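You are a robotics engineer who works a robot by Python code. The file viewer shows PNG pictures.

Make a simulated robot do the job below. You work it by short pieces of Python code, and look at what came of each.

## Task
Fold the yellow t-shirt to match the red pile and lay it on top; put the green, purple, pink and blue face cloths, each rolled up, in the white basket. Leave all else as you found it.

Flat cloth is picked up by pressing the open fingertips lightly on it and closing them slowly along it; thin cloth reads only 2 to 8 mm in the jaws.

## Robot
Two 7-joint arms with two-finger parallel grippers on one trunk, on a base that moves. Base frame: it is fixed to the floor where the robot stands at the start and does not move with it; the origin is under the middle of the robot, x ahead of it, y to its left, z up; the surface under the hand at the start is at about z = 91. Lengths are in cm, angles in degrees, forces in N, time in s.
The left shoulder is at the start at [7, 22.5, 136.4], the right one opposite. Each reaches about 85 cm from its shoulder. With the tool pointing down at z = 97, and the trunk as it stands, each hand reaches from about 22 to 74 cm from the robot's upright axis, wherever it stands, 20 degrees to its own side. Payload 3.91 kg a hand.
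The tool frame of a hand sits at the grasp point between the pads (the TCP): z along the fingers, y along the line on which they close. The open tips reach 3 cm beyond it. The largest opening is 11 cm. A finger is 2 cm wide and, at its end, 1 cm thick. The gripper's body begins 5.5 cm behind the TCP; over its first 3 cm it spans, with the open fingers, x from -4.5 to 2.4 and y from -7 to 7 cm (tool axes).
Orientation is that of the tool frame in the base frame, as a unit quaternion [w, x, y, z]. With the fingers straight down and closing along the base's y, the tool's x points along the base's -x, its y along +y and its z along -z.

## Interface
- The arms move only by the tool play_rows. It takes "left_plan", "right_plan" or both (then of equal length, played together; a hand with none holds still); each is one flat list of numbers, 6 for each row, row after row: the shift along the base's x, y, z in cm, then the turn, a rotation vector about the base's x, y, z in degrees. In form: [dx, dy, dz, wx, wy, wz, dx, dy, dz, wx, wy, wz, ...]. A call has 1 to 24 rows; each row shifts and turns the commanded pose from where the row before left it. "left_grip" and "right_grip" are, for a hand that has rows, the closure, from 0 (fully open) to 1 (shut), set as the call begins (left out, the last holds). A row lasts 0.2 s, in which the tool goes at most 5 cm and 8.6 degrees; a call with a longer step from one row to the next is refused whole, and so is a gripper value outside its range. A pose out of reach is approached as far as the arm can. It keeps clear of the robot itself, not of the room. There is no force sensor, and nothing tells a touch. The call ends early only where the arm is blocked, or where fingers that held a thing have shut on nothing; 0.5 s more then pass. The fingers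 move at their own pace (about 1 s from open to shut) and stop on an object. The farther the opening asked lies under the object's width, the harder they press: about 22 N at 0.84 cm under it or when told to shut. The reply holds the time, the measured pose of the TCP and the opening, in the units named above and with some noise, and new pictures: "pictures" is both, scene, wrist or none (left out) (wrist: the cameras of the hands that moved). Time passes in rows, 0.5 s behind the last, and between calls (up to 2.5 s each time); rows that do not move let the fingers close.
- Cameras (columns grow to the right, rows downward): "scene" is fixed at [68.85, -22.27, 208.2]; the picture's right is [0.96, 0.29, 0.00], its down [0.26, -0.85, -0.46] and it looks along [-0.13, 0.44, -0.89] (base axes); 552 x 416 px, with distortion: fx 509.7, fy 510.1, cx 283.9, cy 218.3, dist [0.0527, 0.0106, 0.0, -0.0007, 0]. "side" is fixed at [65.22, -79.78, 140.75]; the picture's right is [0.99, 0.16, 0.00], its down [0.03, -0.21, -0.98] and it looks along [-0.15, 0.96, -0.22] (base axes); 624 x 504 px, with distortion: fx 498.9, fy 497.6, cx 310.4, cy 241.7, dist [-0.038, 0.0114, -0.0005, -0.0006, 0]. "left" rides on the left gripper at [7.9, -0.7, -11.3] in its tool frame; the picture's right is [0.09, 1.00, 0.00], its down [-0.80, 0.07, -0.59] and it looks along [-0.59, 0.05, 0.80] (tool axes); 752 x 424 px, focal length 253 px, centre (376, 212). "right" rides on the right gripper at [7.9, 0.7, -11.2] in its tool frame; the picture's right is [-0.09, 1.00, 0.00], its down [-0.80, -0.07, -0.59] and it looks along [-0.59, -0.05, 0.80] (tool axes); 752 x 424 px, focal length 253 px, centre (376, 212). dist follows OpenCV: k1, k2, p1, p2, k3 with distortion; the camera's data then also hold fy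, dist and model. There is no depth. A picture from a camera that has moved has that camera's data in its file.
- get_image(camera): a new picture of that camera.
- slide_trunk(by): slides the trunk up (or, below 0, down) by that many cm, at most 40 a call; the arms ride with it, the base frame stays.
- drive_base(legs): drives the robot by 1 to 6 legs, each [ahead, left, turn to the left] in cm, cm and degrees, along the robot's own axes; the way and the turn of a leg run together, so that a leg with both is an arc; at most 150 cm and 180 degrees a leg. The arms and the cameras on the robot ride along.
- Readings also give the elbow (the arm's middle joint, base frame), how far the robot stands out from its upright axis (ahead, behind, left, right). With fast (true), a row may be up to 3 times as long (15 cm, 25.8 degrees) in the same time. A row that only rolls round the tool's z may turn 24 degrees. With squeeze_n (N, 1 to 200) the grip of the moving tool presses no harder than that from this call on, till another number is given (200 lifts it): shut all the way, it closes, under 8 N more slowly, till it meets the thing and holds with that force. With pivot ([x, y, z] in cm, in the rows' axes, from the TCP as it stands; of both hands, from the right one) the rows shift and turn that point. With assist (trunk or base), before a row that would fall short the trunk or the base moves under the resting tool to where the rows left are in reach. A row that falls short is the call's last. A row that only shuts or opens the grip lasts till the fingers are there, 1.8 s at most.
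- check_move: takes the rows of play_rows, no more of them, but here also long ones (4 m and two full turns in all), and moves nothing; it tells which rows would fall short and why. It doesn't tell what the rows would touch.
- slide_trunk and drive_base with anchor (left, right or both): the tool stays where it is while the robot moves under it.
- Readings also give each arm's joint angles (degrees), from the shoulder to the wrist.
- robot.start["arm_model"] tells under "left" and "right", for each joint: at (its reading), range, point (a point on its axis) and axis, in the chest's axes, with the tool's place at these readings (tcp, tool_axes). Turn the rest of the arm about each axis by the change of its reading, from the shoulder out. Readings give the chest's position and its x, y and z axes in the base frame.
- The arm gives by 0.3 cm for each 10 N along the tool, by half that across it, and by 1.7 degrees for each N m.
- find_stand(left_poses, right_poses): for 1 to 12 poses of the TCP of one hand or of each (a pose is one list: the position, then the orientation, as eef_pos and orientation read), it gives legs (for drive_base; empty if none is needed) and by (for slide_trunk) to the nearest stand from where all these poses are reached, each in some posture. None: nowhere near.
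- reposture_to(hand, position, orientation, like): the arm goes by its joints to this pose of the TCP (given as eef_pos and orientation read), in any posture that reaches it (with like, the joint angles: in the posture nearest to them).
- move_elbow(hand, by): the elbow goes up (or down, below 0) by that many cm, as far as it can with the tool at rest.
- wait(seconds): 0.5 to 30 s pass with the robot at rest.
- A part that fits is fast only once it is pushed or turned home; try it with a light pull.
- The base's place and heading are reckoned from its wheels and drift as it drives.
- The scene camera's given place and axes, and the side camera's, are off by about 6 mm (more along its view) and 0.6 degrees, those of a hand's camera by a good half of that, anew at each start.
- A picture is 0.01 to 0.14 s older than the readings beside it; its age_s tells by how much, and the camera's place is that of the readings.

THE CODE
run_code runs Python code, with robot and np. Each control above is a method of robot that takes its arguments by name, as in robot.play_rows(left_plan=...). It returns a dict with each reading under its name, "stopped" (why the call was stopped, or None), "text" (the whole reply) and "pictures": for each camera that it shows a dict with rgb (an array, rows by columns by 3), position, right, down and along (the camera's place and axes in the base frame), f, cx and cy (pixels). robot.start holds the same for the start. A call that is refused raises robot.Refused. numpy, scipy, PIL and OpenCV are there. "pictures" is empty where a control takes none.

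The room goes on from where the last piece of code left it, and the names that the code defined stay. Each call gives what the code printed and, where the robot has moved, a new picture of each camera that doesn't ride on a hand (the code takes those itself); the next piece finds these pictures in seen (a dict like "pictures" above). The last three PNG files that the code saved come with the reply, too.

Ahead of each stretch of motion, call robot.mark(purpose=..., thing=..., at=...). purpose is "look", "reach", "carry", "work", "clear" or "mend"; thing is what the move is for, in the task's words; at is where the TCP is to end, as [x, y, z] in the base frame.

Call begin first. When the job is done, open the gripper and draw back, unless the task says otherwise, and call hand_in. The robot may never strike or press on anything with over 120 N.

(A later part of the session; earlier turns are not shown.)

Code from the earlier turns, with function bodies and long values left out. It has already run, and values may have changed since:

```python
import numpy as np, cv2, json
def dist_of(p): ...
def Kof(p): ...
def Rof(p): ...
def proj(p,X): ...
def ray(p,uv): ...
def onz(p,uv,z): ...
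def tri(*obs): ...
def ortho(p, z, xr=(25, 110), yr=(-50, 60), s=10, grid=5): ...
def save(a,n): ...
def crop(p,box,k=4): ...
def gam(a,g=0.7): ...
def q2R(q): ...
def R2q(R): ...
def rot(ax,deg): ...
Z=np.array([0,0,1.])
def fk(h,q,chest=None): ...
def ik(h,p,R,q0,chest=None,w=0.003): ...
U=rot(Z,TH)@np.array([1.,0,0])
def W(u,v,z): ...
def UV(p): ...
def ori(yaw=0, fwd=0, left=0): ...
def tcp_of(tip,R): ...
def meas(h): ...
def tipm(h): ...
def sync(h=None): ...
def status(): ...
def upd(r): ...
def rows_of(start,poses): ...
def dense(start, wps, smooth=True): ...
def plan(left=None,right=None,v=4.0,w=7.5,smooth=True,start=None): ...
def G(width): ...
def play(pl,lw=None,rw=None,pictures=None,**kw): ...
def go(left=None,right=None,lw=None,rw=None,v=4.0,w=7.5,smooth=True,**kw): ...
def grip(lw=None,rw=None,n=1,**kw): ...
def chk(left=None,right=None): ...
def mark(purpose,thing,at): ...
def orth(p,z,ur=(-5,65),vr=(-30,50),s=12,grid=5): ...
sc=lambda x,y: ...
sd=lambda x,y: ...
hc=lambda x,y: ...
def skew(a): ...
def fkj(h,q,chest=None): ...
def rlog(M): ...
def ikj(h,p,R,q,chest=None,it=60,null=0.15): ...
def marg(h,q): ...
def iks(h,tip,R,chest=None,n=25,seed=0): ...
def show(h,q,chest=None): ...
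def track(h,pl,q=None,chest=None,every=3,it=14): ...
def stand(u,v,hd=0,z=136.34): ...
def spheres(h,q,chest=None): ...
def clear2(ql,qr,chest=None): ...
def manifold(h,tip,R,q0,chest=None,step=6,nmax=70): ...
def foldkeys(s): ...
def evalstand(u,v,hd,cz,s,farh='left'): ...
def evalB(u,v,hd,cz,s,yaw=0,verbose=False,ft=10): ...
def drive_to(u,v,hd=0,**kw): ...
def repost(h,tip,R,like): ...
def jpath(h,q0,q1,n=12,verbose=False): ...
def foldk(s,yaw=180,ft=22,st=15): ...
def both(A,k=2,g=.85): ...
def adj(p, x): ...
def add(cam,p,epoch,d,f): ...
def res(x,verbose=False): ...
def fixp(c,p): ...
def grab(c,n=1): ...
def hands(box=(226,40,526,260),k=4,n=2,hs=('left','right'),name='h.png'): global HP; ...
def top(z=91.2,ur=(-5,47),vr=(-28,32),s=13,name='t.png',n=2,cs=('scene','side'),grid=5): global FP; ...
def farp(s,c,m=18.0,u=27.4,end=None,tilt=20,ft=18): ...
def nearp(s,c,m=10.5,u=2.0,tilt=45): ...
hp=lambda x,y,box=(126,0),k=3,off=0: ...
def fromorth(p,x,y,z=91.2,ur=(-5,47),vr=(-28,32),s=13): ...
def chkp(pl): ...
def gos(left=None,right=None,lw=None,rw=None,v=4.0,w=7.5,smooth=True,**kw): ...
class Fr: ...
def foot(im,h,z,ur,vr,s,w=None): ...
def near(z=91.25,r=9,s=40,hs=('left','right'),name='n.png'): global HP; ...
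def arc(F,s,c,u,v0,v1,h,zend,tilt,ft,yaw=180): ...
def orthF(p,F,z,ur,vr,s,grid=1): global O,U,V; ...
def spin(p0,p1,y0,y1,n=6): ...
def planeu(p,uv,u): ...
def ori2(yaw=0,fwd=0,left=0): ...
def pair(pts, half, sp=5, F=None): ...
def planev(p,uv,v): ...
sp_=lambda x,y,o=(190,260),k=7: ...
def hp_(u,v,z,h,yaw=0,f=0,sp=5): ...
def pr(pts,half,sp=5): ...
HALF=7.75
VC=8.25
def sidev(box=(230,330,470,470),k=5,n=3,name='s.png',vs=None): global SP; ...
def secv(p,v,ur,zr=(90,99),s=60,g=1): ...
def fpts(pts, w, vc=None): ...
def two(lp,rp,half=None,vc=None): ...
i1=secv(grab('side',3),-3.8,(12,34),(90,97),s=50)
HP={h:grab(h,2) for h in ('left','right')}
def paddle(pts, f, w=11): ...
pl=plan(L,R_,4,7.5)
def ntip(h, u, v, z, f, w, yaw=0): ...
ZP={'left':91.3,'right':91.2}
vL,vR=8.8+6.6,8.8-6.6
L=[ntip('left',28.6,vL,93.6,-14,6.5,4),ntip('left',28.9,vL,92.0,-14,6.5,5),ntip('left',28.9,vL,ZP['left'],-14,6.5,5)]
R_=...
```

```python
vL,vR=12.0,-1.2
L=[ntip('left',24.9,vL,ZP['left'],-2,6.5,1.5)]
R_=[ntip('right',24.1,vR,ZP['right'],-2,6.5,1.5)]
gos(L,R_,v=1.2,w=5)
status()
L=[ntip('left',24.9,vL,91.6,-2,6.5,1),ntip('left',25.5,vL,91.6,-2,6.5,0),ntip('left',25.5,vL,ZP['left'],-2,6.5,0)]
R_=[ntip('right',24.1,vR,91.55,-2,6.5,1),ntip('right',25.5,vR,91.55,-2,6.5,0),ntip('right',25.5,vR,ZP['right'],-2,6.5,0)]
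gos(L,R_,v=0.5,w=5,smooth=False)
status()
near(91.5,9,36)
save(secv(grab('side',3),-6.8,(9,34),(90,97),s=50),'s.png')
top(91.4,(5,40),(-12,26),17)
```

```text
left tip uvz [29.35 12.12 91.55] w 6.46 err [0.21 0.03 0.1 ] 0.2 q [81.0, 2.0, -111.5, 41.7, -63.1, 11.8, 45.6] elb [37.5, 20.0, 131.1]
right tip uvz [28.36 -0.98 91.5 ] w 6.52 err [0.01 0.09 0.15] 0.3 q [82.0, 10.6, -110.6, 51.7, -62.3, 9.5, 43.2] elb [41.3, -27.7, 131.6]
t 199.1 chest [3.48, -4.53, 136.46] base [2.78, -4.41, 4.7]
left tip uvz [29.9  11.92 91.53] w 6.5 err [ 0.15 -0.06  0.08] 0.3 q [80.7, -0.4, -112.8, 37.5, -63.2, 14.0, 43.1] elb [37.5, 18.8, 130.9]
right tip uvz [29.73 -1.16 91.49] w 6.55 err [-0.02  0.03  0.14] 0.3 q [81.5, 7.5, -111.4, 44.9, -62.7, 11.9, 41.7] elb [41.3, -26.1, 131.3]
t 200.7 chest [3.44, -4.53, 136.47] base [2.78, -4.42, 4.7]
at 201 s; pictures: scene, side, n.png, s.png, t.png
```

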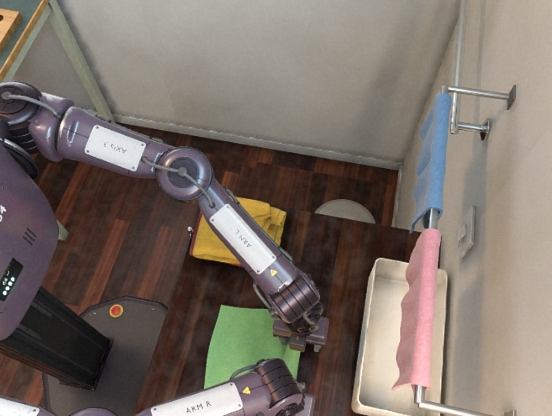

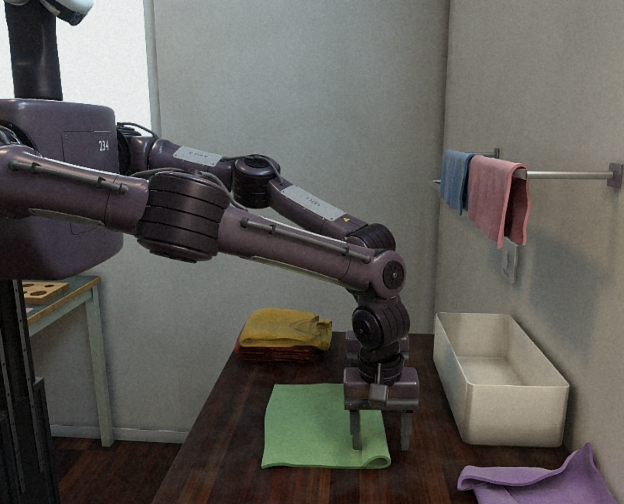

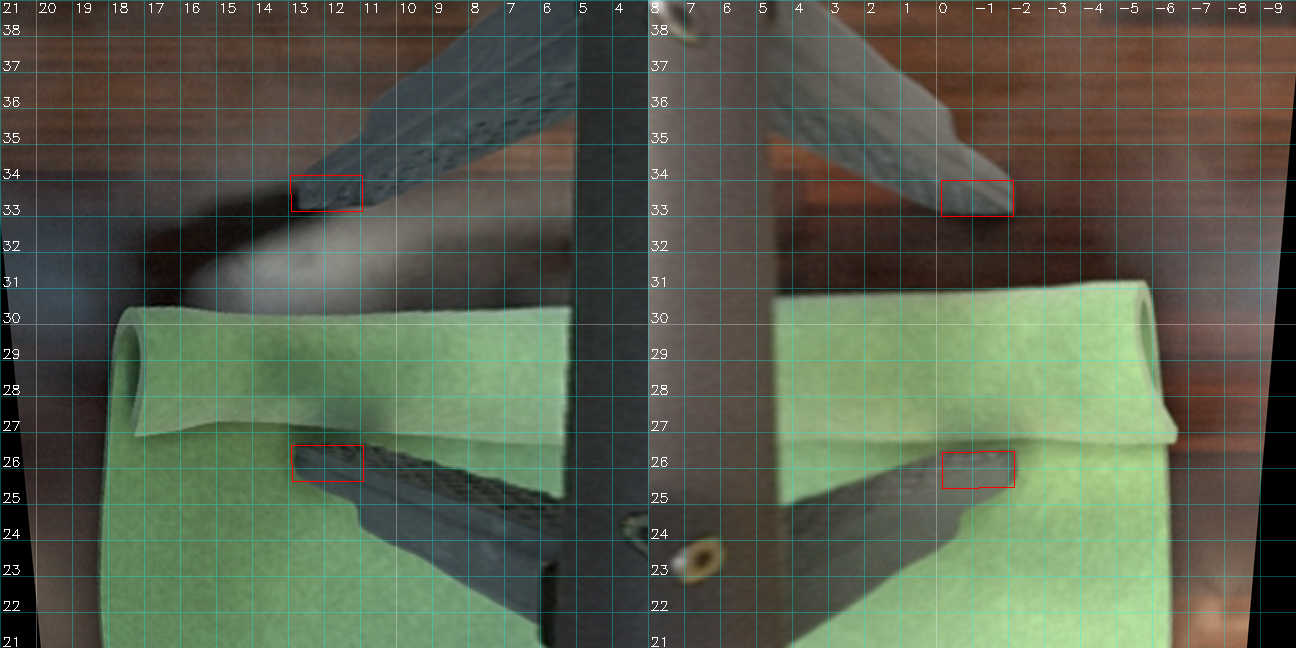

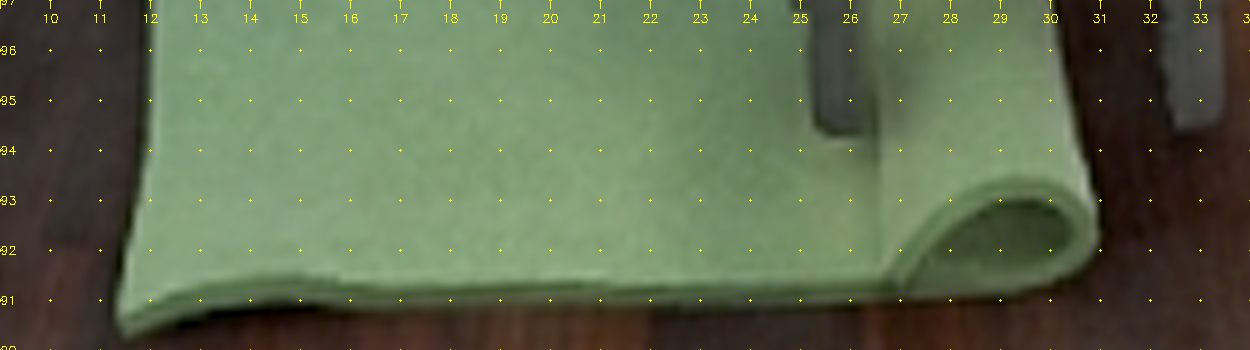

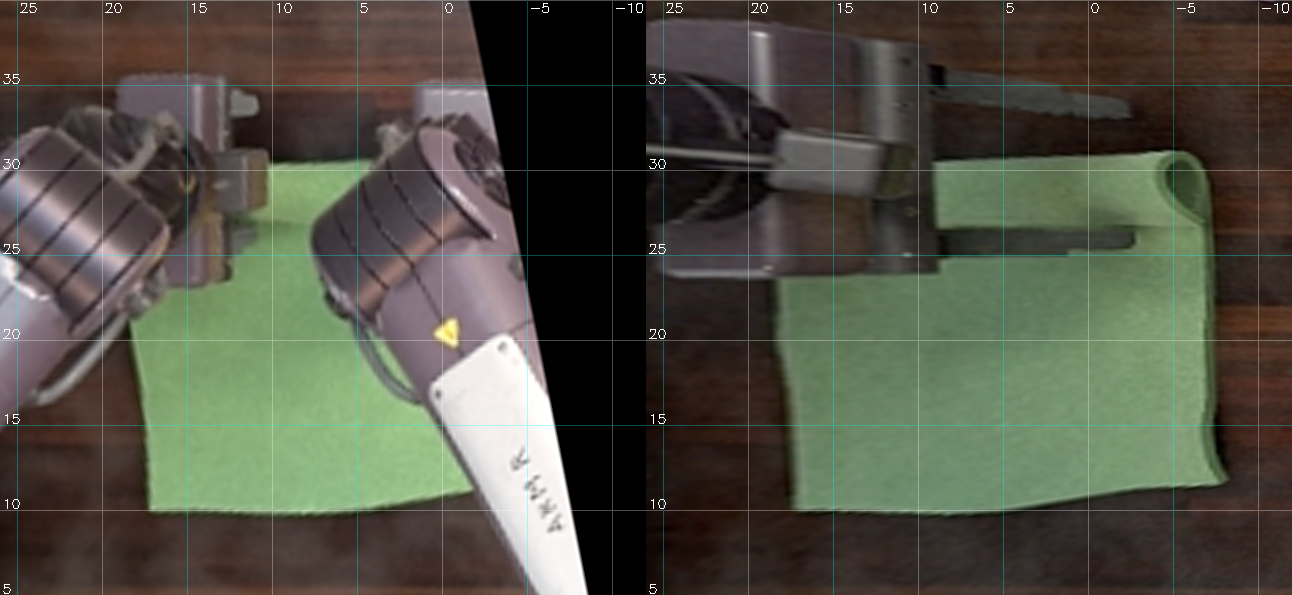

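```python
mark('work','green face cloth',W(24,5.4,95))
def pin2(u,f,w,dz=0,yaw=0):
    return ntip('left',u,vL,ZP['left']+dz,f,w,yaw),ntip('right',u,vR,ZP['right']+dz,f,w,yaw)
a,b=pin2(25.5,-9,3.3); gos([a],[b],3.3,3.3,v=0.6,w=3)
i1=secv(grab('side',3),-6.8,(20,34),(90,97),s=45)
a,b=pin2(25.5,-22,2.6,-0.03); gos([a],[b],2.6,2.6,v=1,w=5)
i2=secv(grab('side',3),-6.8,(20,34),(90,97),s=45)
status()
save(np.hstack([i1,i2]),'s.png')
hands(box=(226,0,576,260),k=3)
```

```text
left tip uvz [27.66 11.95 92.25] w 2.32 err [ 0.01 -0.04  0.11] 0.3 q [83.2, 18.0, -112.6, 78.0, -48.4, -18.2, 57.0] elb [36.0, 28.3, 132.2]
right tip uvz [27.55 -1.18 92.18] w 2.23 err [-0.09  0.01  0.15] 0.3 q [81.8, 25.5, -110.2, 81.6, -48.1, -19.4, 52.0] elb [40.0, -35.3, 131.8]
t 205.1 chest [3.39, -4.55, 136.43] base [2.78, -4.42, 4.7]
at 205 s; pictures: scene, side, s.png, h.png
```

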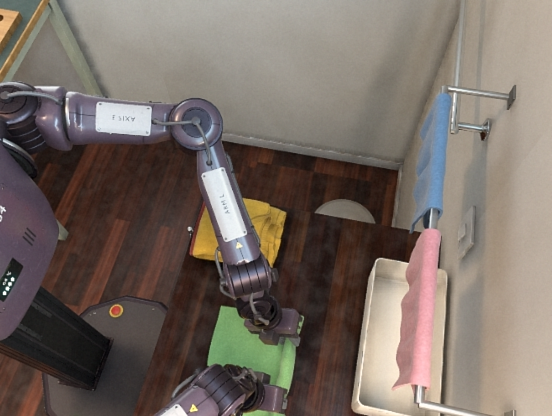

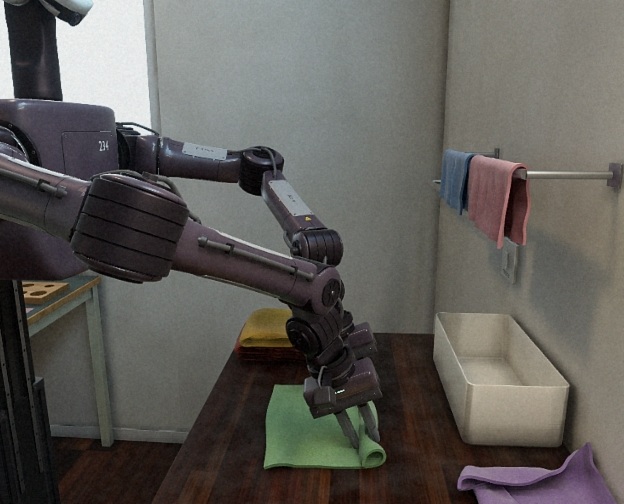

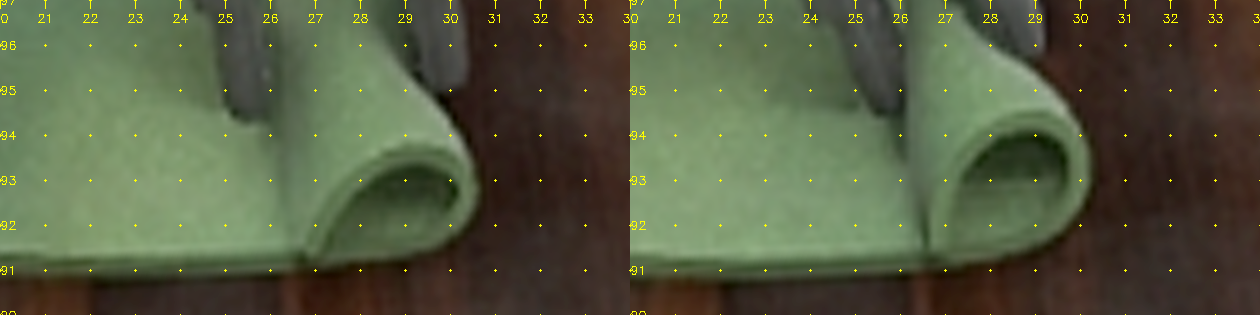

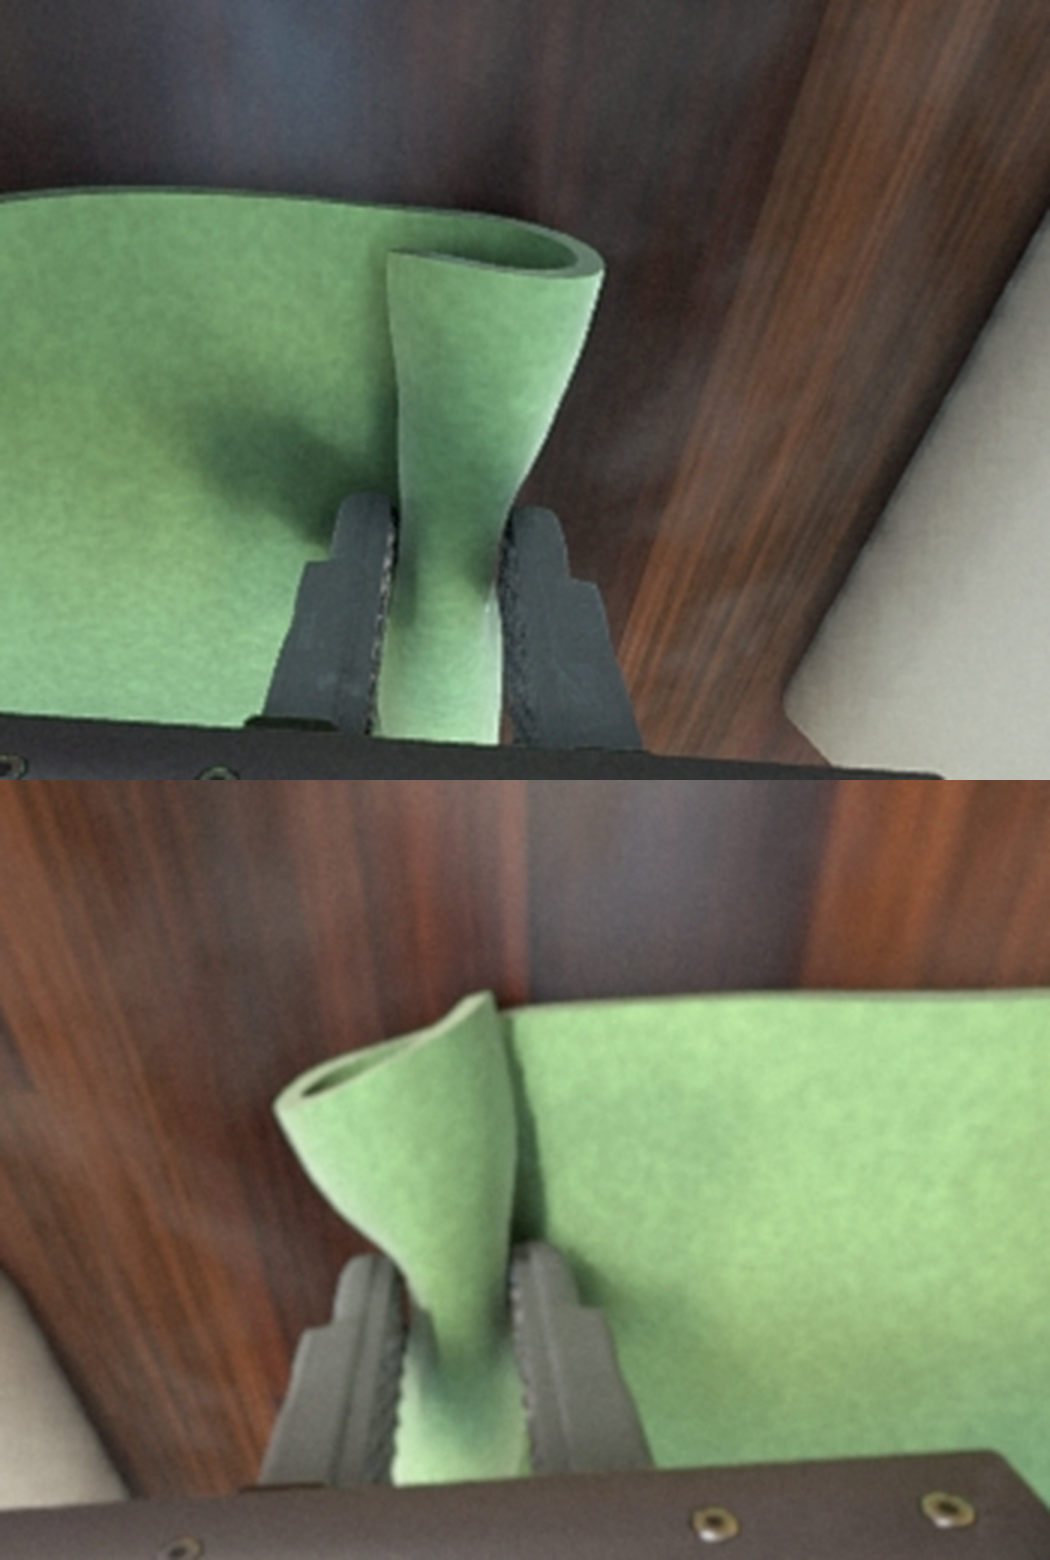

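```python
ws=[pin2(25.5,f,2.3,dz) for f,dz in ((-38,-0.08),(-54,-0.1))]
gos([a for a,b in ws],[b for a,b in ws],v=1,w=6)
i1=secv(grab('side',3),-6.8,(18,34),(90,97),s=55)
status()
save(i1,'s.png')
hands(box=(226,0,576,260),k=3)
top(92.5,(5,40),(-12,26),17)
```

```text
left tip uvz [26.74 11.94 93.23] w 2.5 err [-0.03 -0.07  0.28] 0.4 q [83.4, 19.4, -131.2, 94.3, -12.5, -56.7, 50.1] elb [35.6, 29.3, 131.8]
right tip uvz [26.69 -1.16 93.12] w 2.43 err [-0.09  0.02  0.26] 0.5 q [80.9, 29.1, -130.5, 97.7, -0.5, -55.0, 35.3] elb [39.0, -37.5, 130.8]
t 206.9 chest [3.19, -4.56, 136.39] base [2.78, -4.41, 4.7]
at 207 s; pictures: scene, side, s.png, h.png, t.png
```

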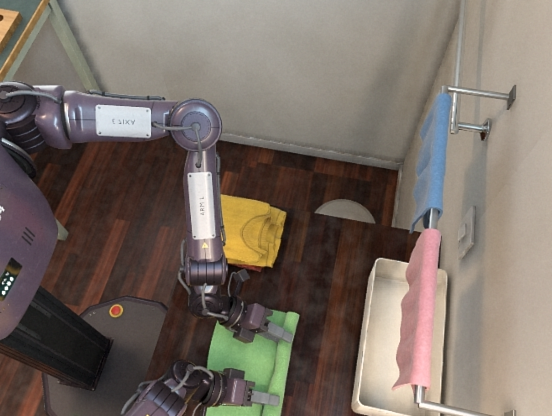

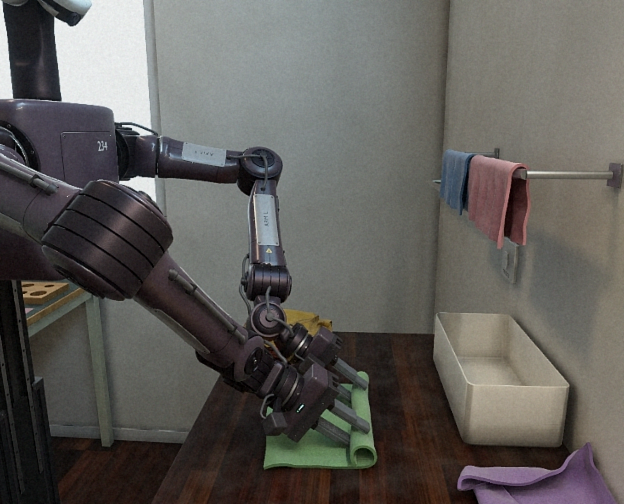

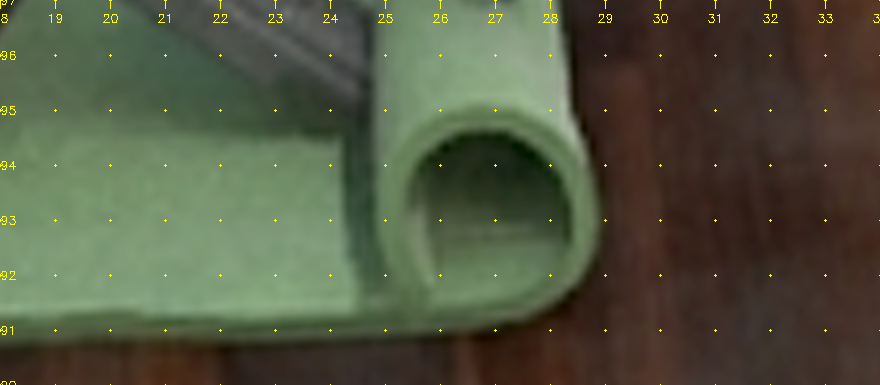

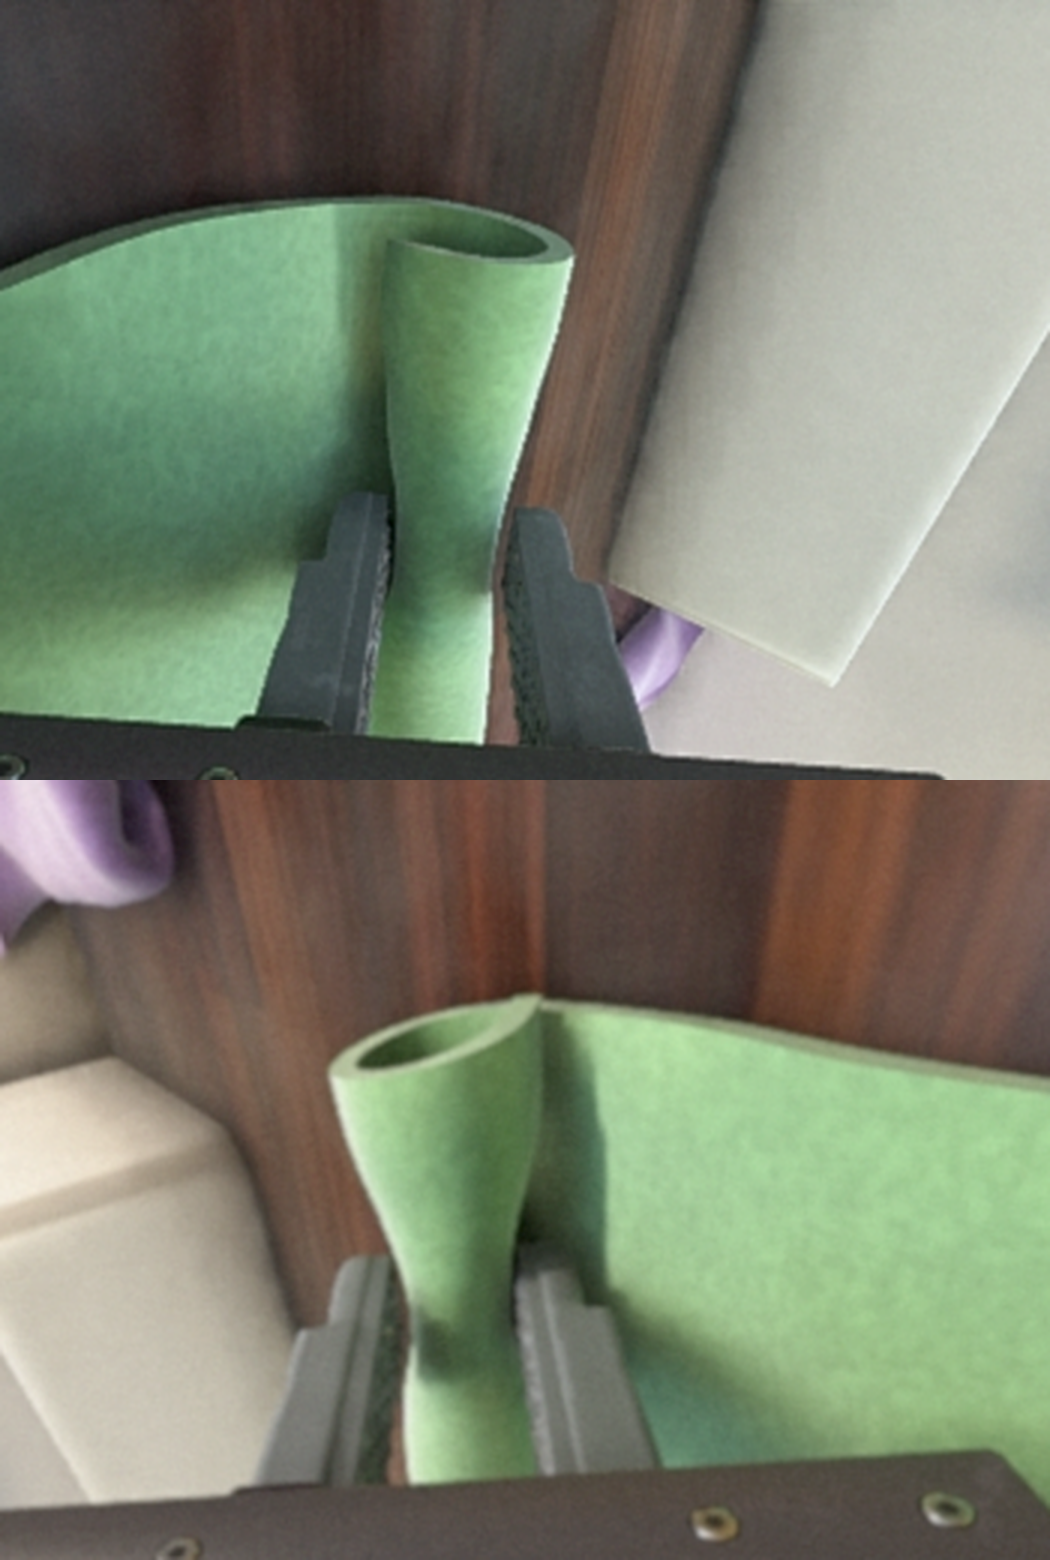

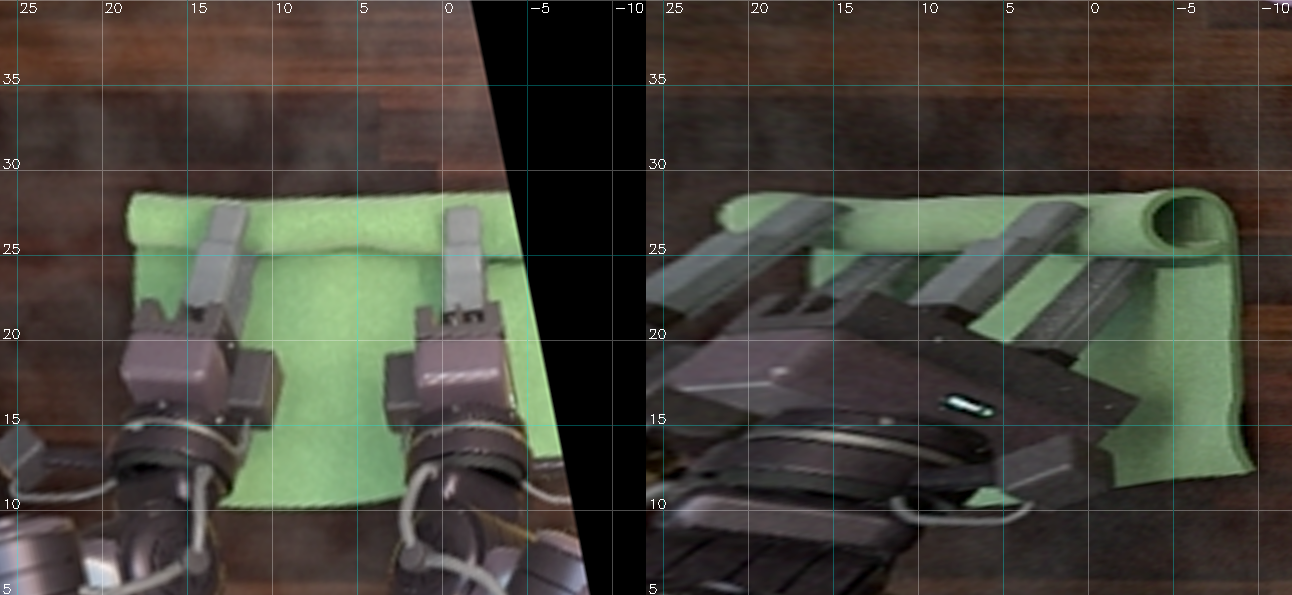

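```python
VC=5.4; HALF=6.6
L,R_=pair(fpts([(26.6,93.9,-43),(25.6,93.5,-31),(24.5,93.1,-20)],2.45),HALF); gos(L,R_,v=0.6,w=5)
i1=secv(grab('side',3),-6.8,(18,34),(90,97),s=55)
status()
save(i1,'s.png')
hands(box=(226,0,576,260),k=3)
top(92.5,(5,40),(-12,26),17)
```

```text
left tip uvz [23.51 11.96 92.59] w 2.63 err [ 0.15 -0.04 -0.1 ] 0.4 q [82.5, 21.5, -110.2, 86.5, -52.7, -21.7, 60.4] elb [35.4, 30.0, 132.1]
right tip uvz [23.35 -1.19 92.62] w 2.57 err [-0.01 -0.   -0.07] 0.4 q [78.5, 30.3, -104.5, 90.3, -53.5, -24.5, 54.0] elb [38.9, -37.7, 130.6]
t 209.7 chest [3.48, -4.55, 136.44] base [2.78, -4.42, 4.7]
at 210 s; pictures: scene, side, s.png, h.png, t.png
```

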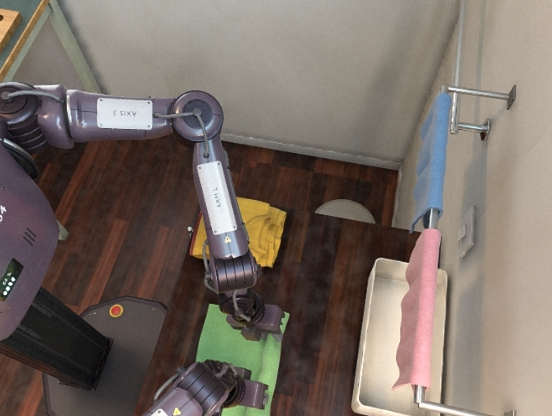

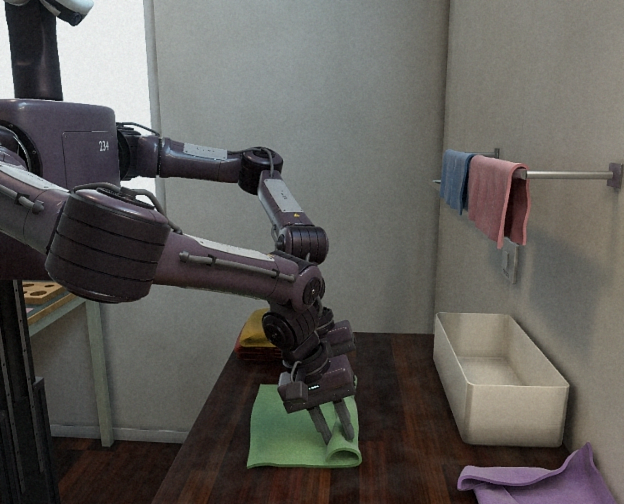

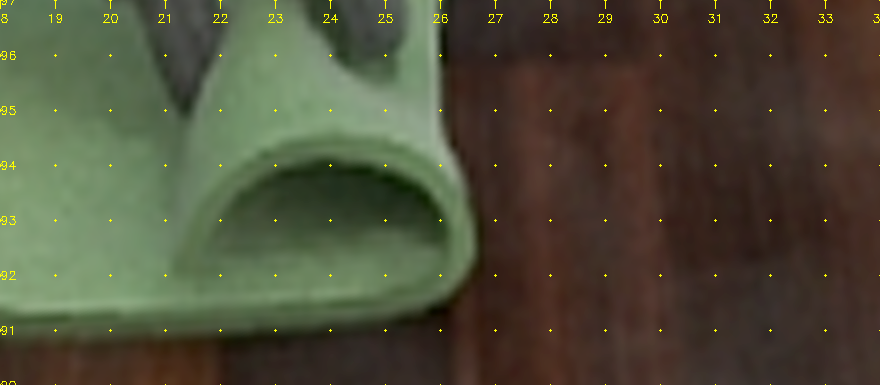

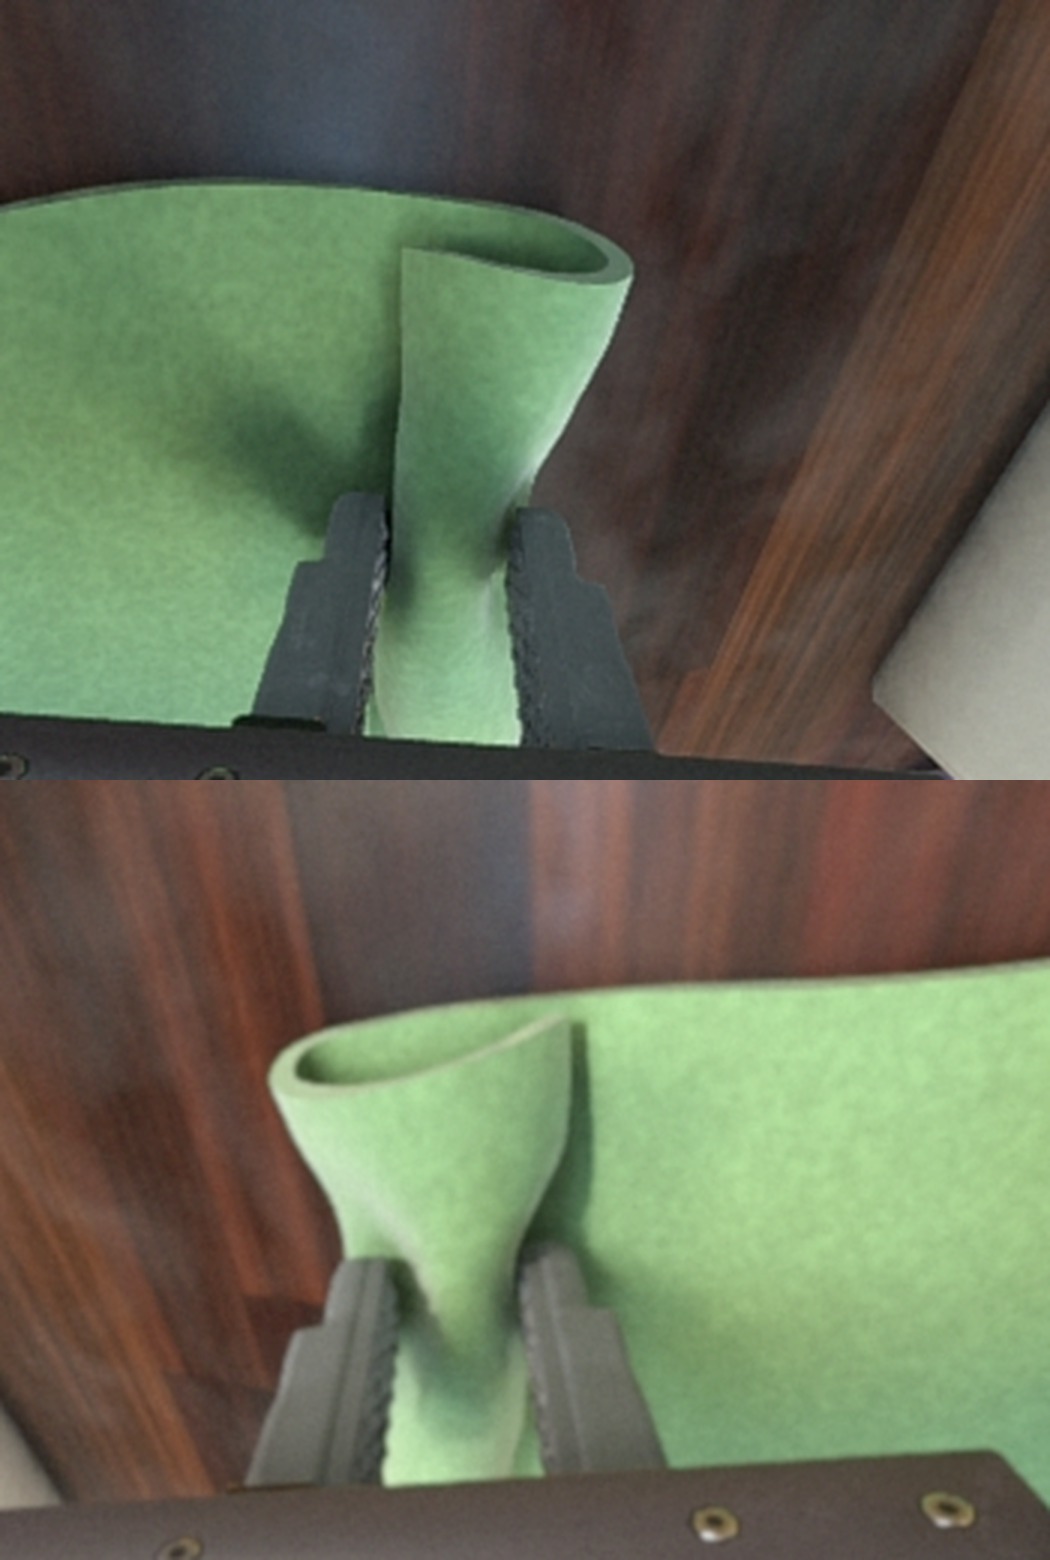

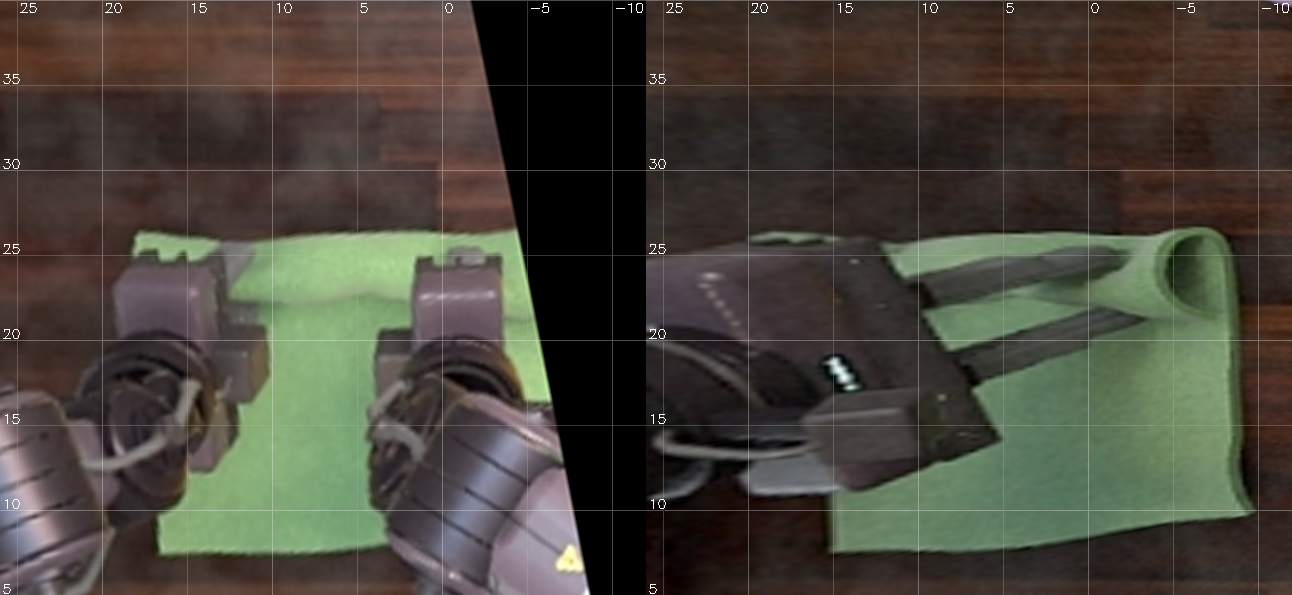

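```python
mark('mend','green face cloth',W(24,VC,98))
L=[hp_(23.6,12.3,94.6,'left',1,-14),hp_(24.0,14.7,95.3,'left',4,-3)]
R_=[hp_(23.4,-1.5,94.6,'right',1,-14),hp_(23.6,-3.9,95.3,'right',4,-3)]
gos(L,R_,6.5,6.5,v=1.6,w=6)
save(secv(grab('side',3),-6.8,(8,32),(90,97),s=50),'s.png')
near(91.7,9,36)
top(91.7,(3,38),(-12,26),17)
```

```text
at 212 s; pictures: scene, side, s.png, n.png, t.png
```

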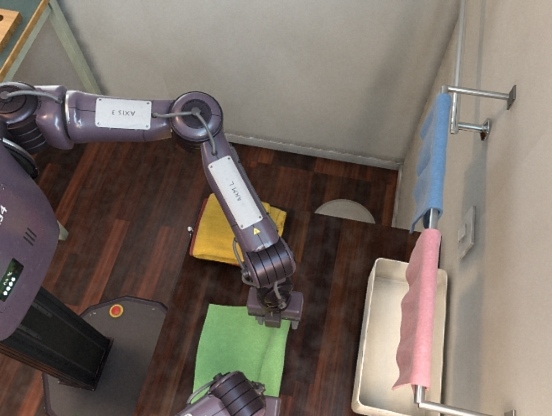

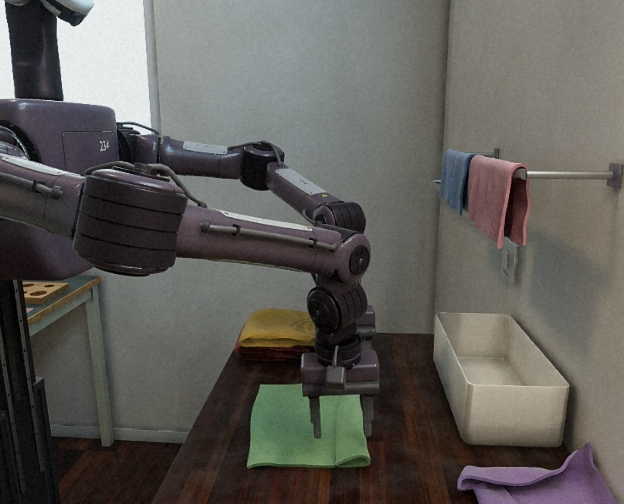

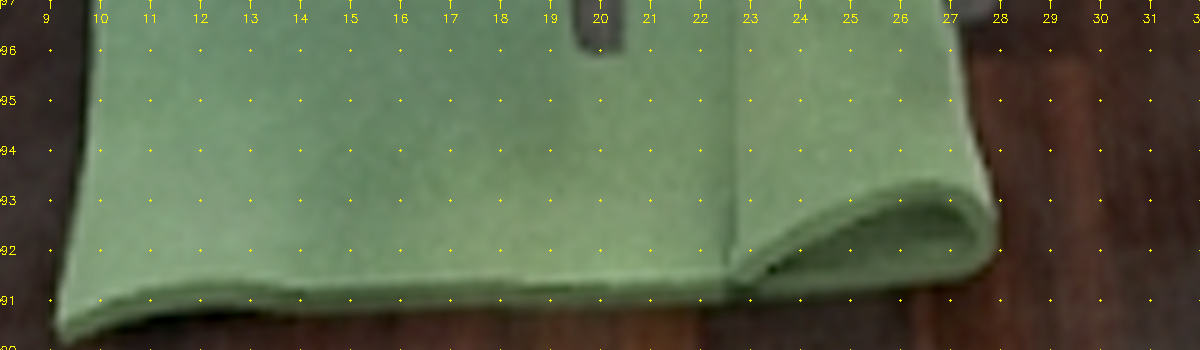

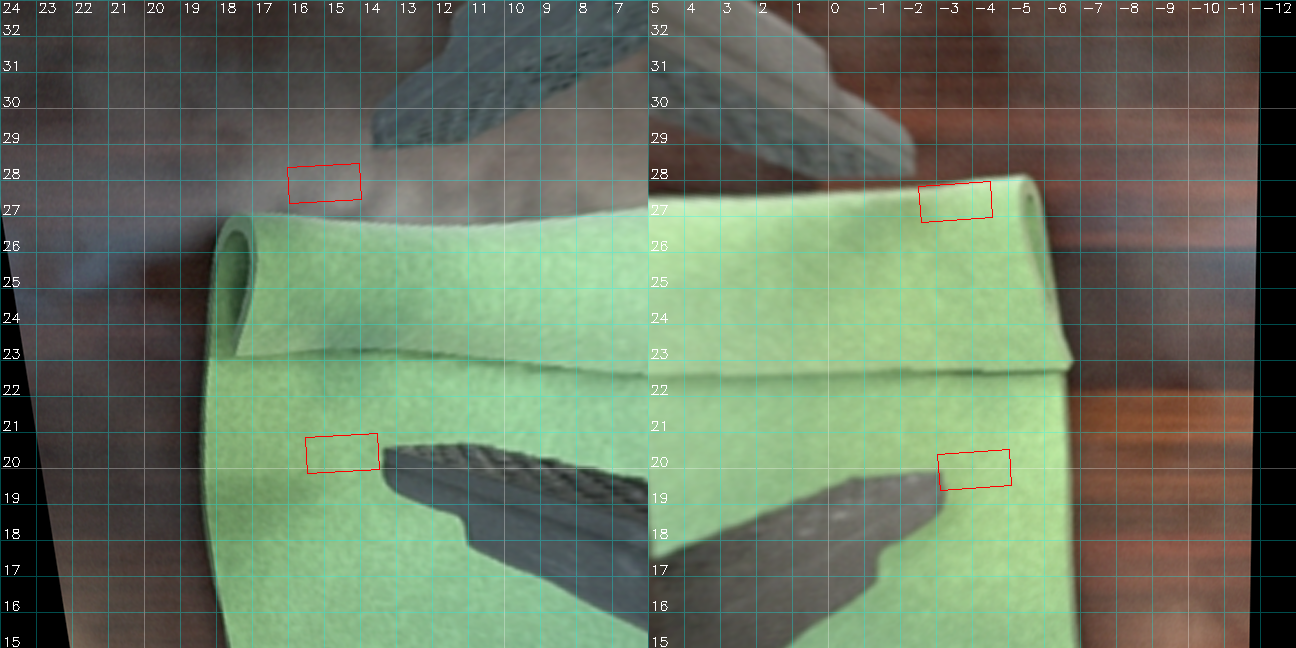

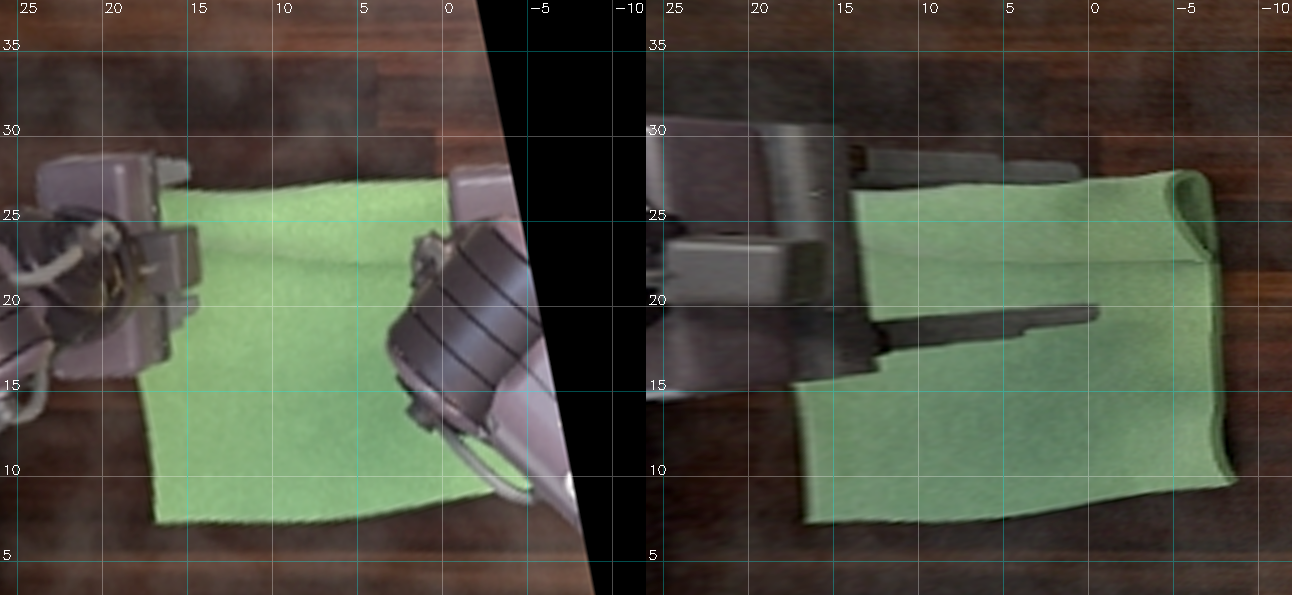

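```python
vL,vR=15.0,-3.4
L=[hp_(25.3,vL,94.2,'left',5,-1),hp_(25.4,vL,92.6,'left',5,-1),hp_(25.5,vL,91.85,'left',5,-1),hp_(25.6,vL,91.85,'left',5,-1)]
R_=[hp_(25.3,vR,94.2,'right',5,-1),hp_(25.4,vR,92.6,'right',5,-1),hp_(25.6,vR,91.8,'right',5,-1),hp_(27.3,vR,91.8,'right',5,-1)]
gos(L,R_,v=1.0,w=5)
i1=secv(grab('side',3),-6.5,(20,34),(90,97),s=45)
grip(0,0,squeeze_n=6)
i2=secv(grab('side',3),-6.5,(20,34),(90,97),s=45)
status()
save(np.hstack([i1,i2]),'s.png')
hands(box=(226,0,576,260),k=3)
top(92.5,(3,38),(-12,26),17)
```

```text
left tip uvz [25.79 15.04 91.77] w 0.72 err [ 0.18  0.04 -0.08] 0.4 q [81.1, 13.9, -106.5, 59.9, -65.0, 3.4, 52.4] elb [36.6, 26.1, 131.3]
right tip uvz [27.29 -3.37 91.71] w 0.65 err [-0.01  0.02 -0.09] 0.1 q [79.6, 15.9, -103.5, 55.0, -66.9, 4.4, 35.7] elb [40.9, -30.4, 130.7]
t 219.8 chest [3.56, -4.52, 136.44] base [2.78, -4.41, 4.7]
at 220 s; pictures: scene, side, s.png, h.png, t.png
```

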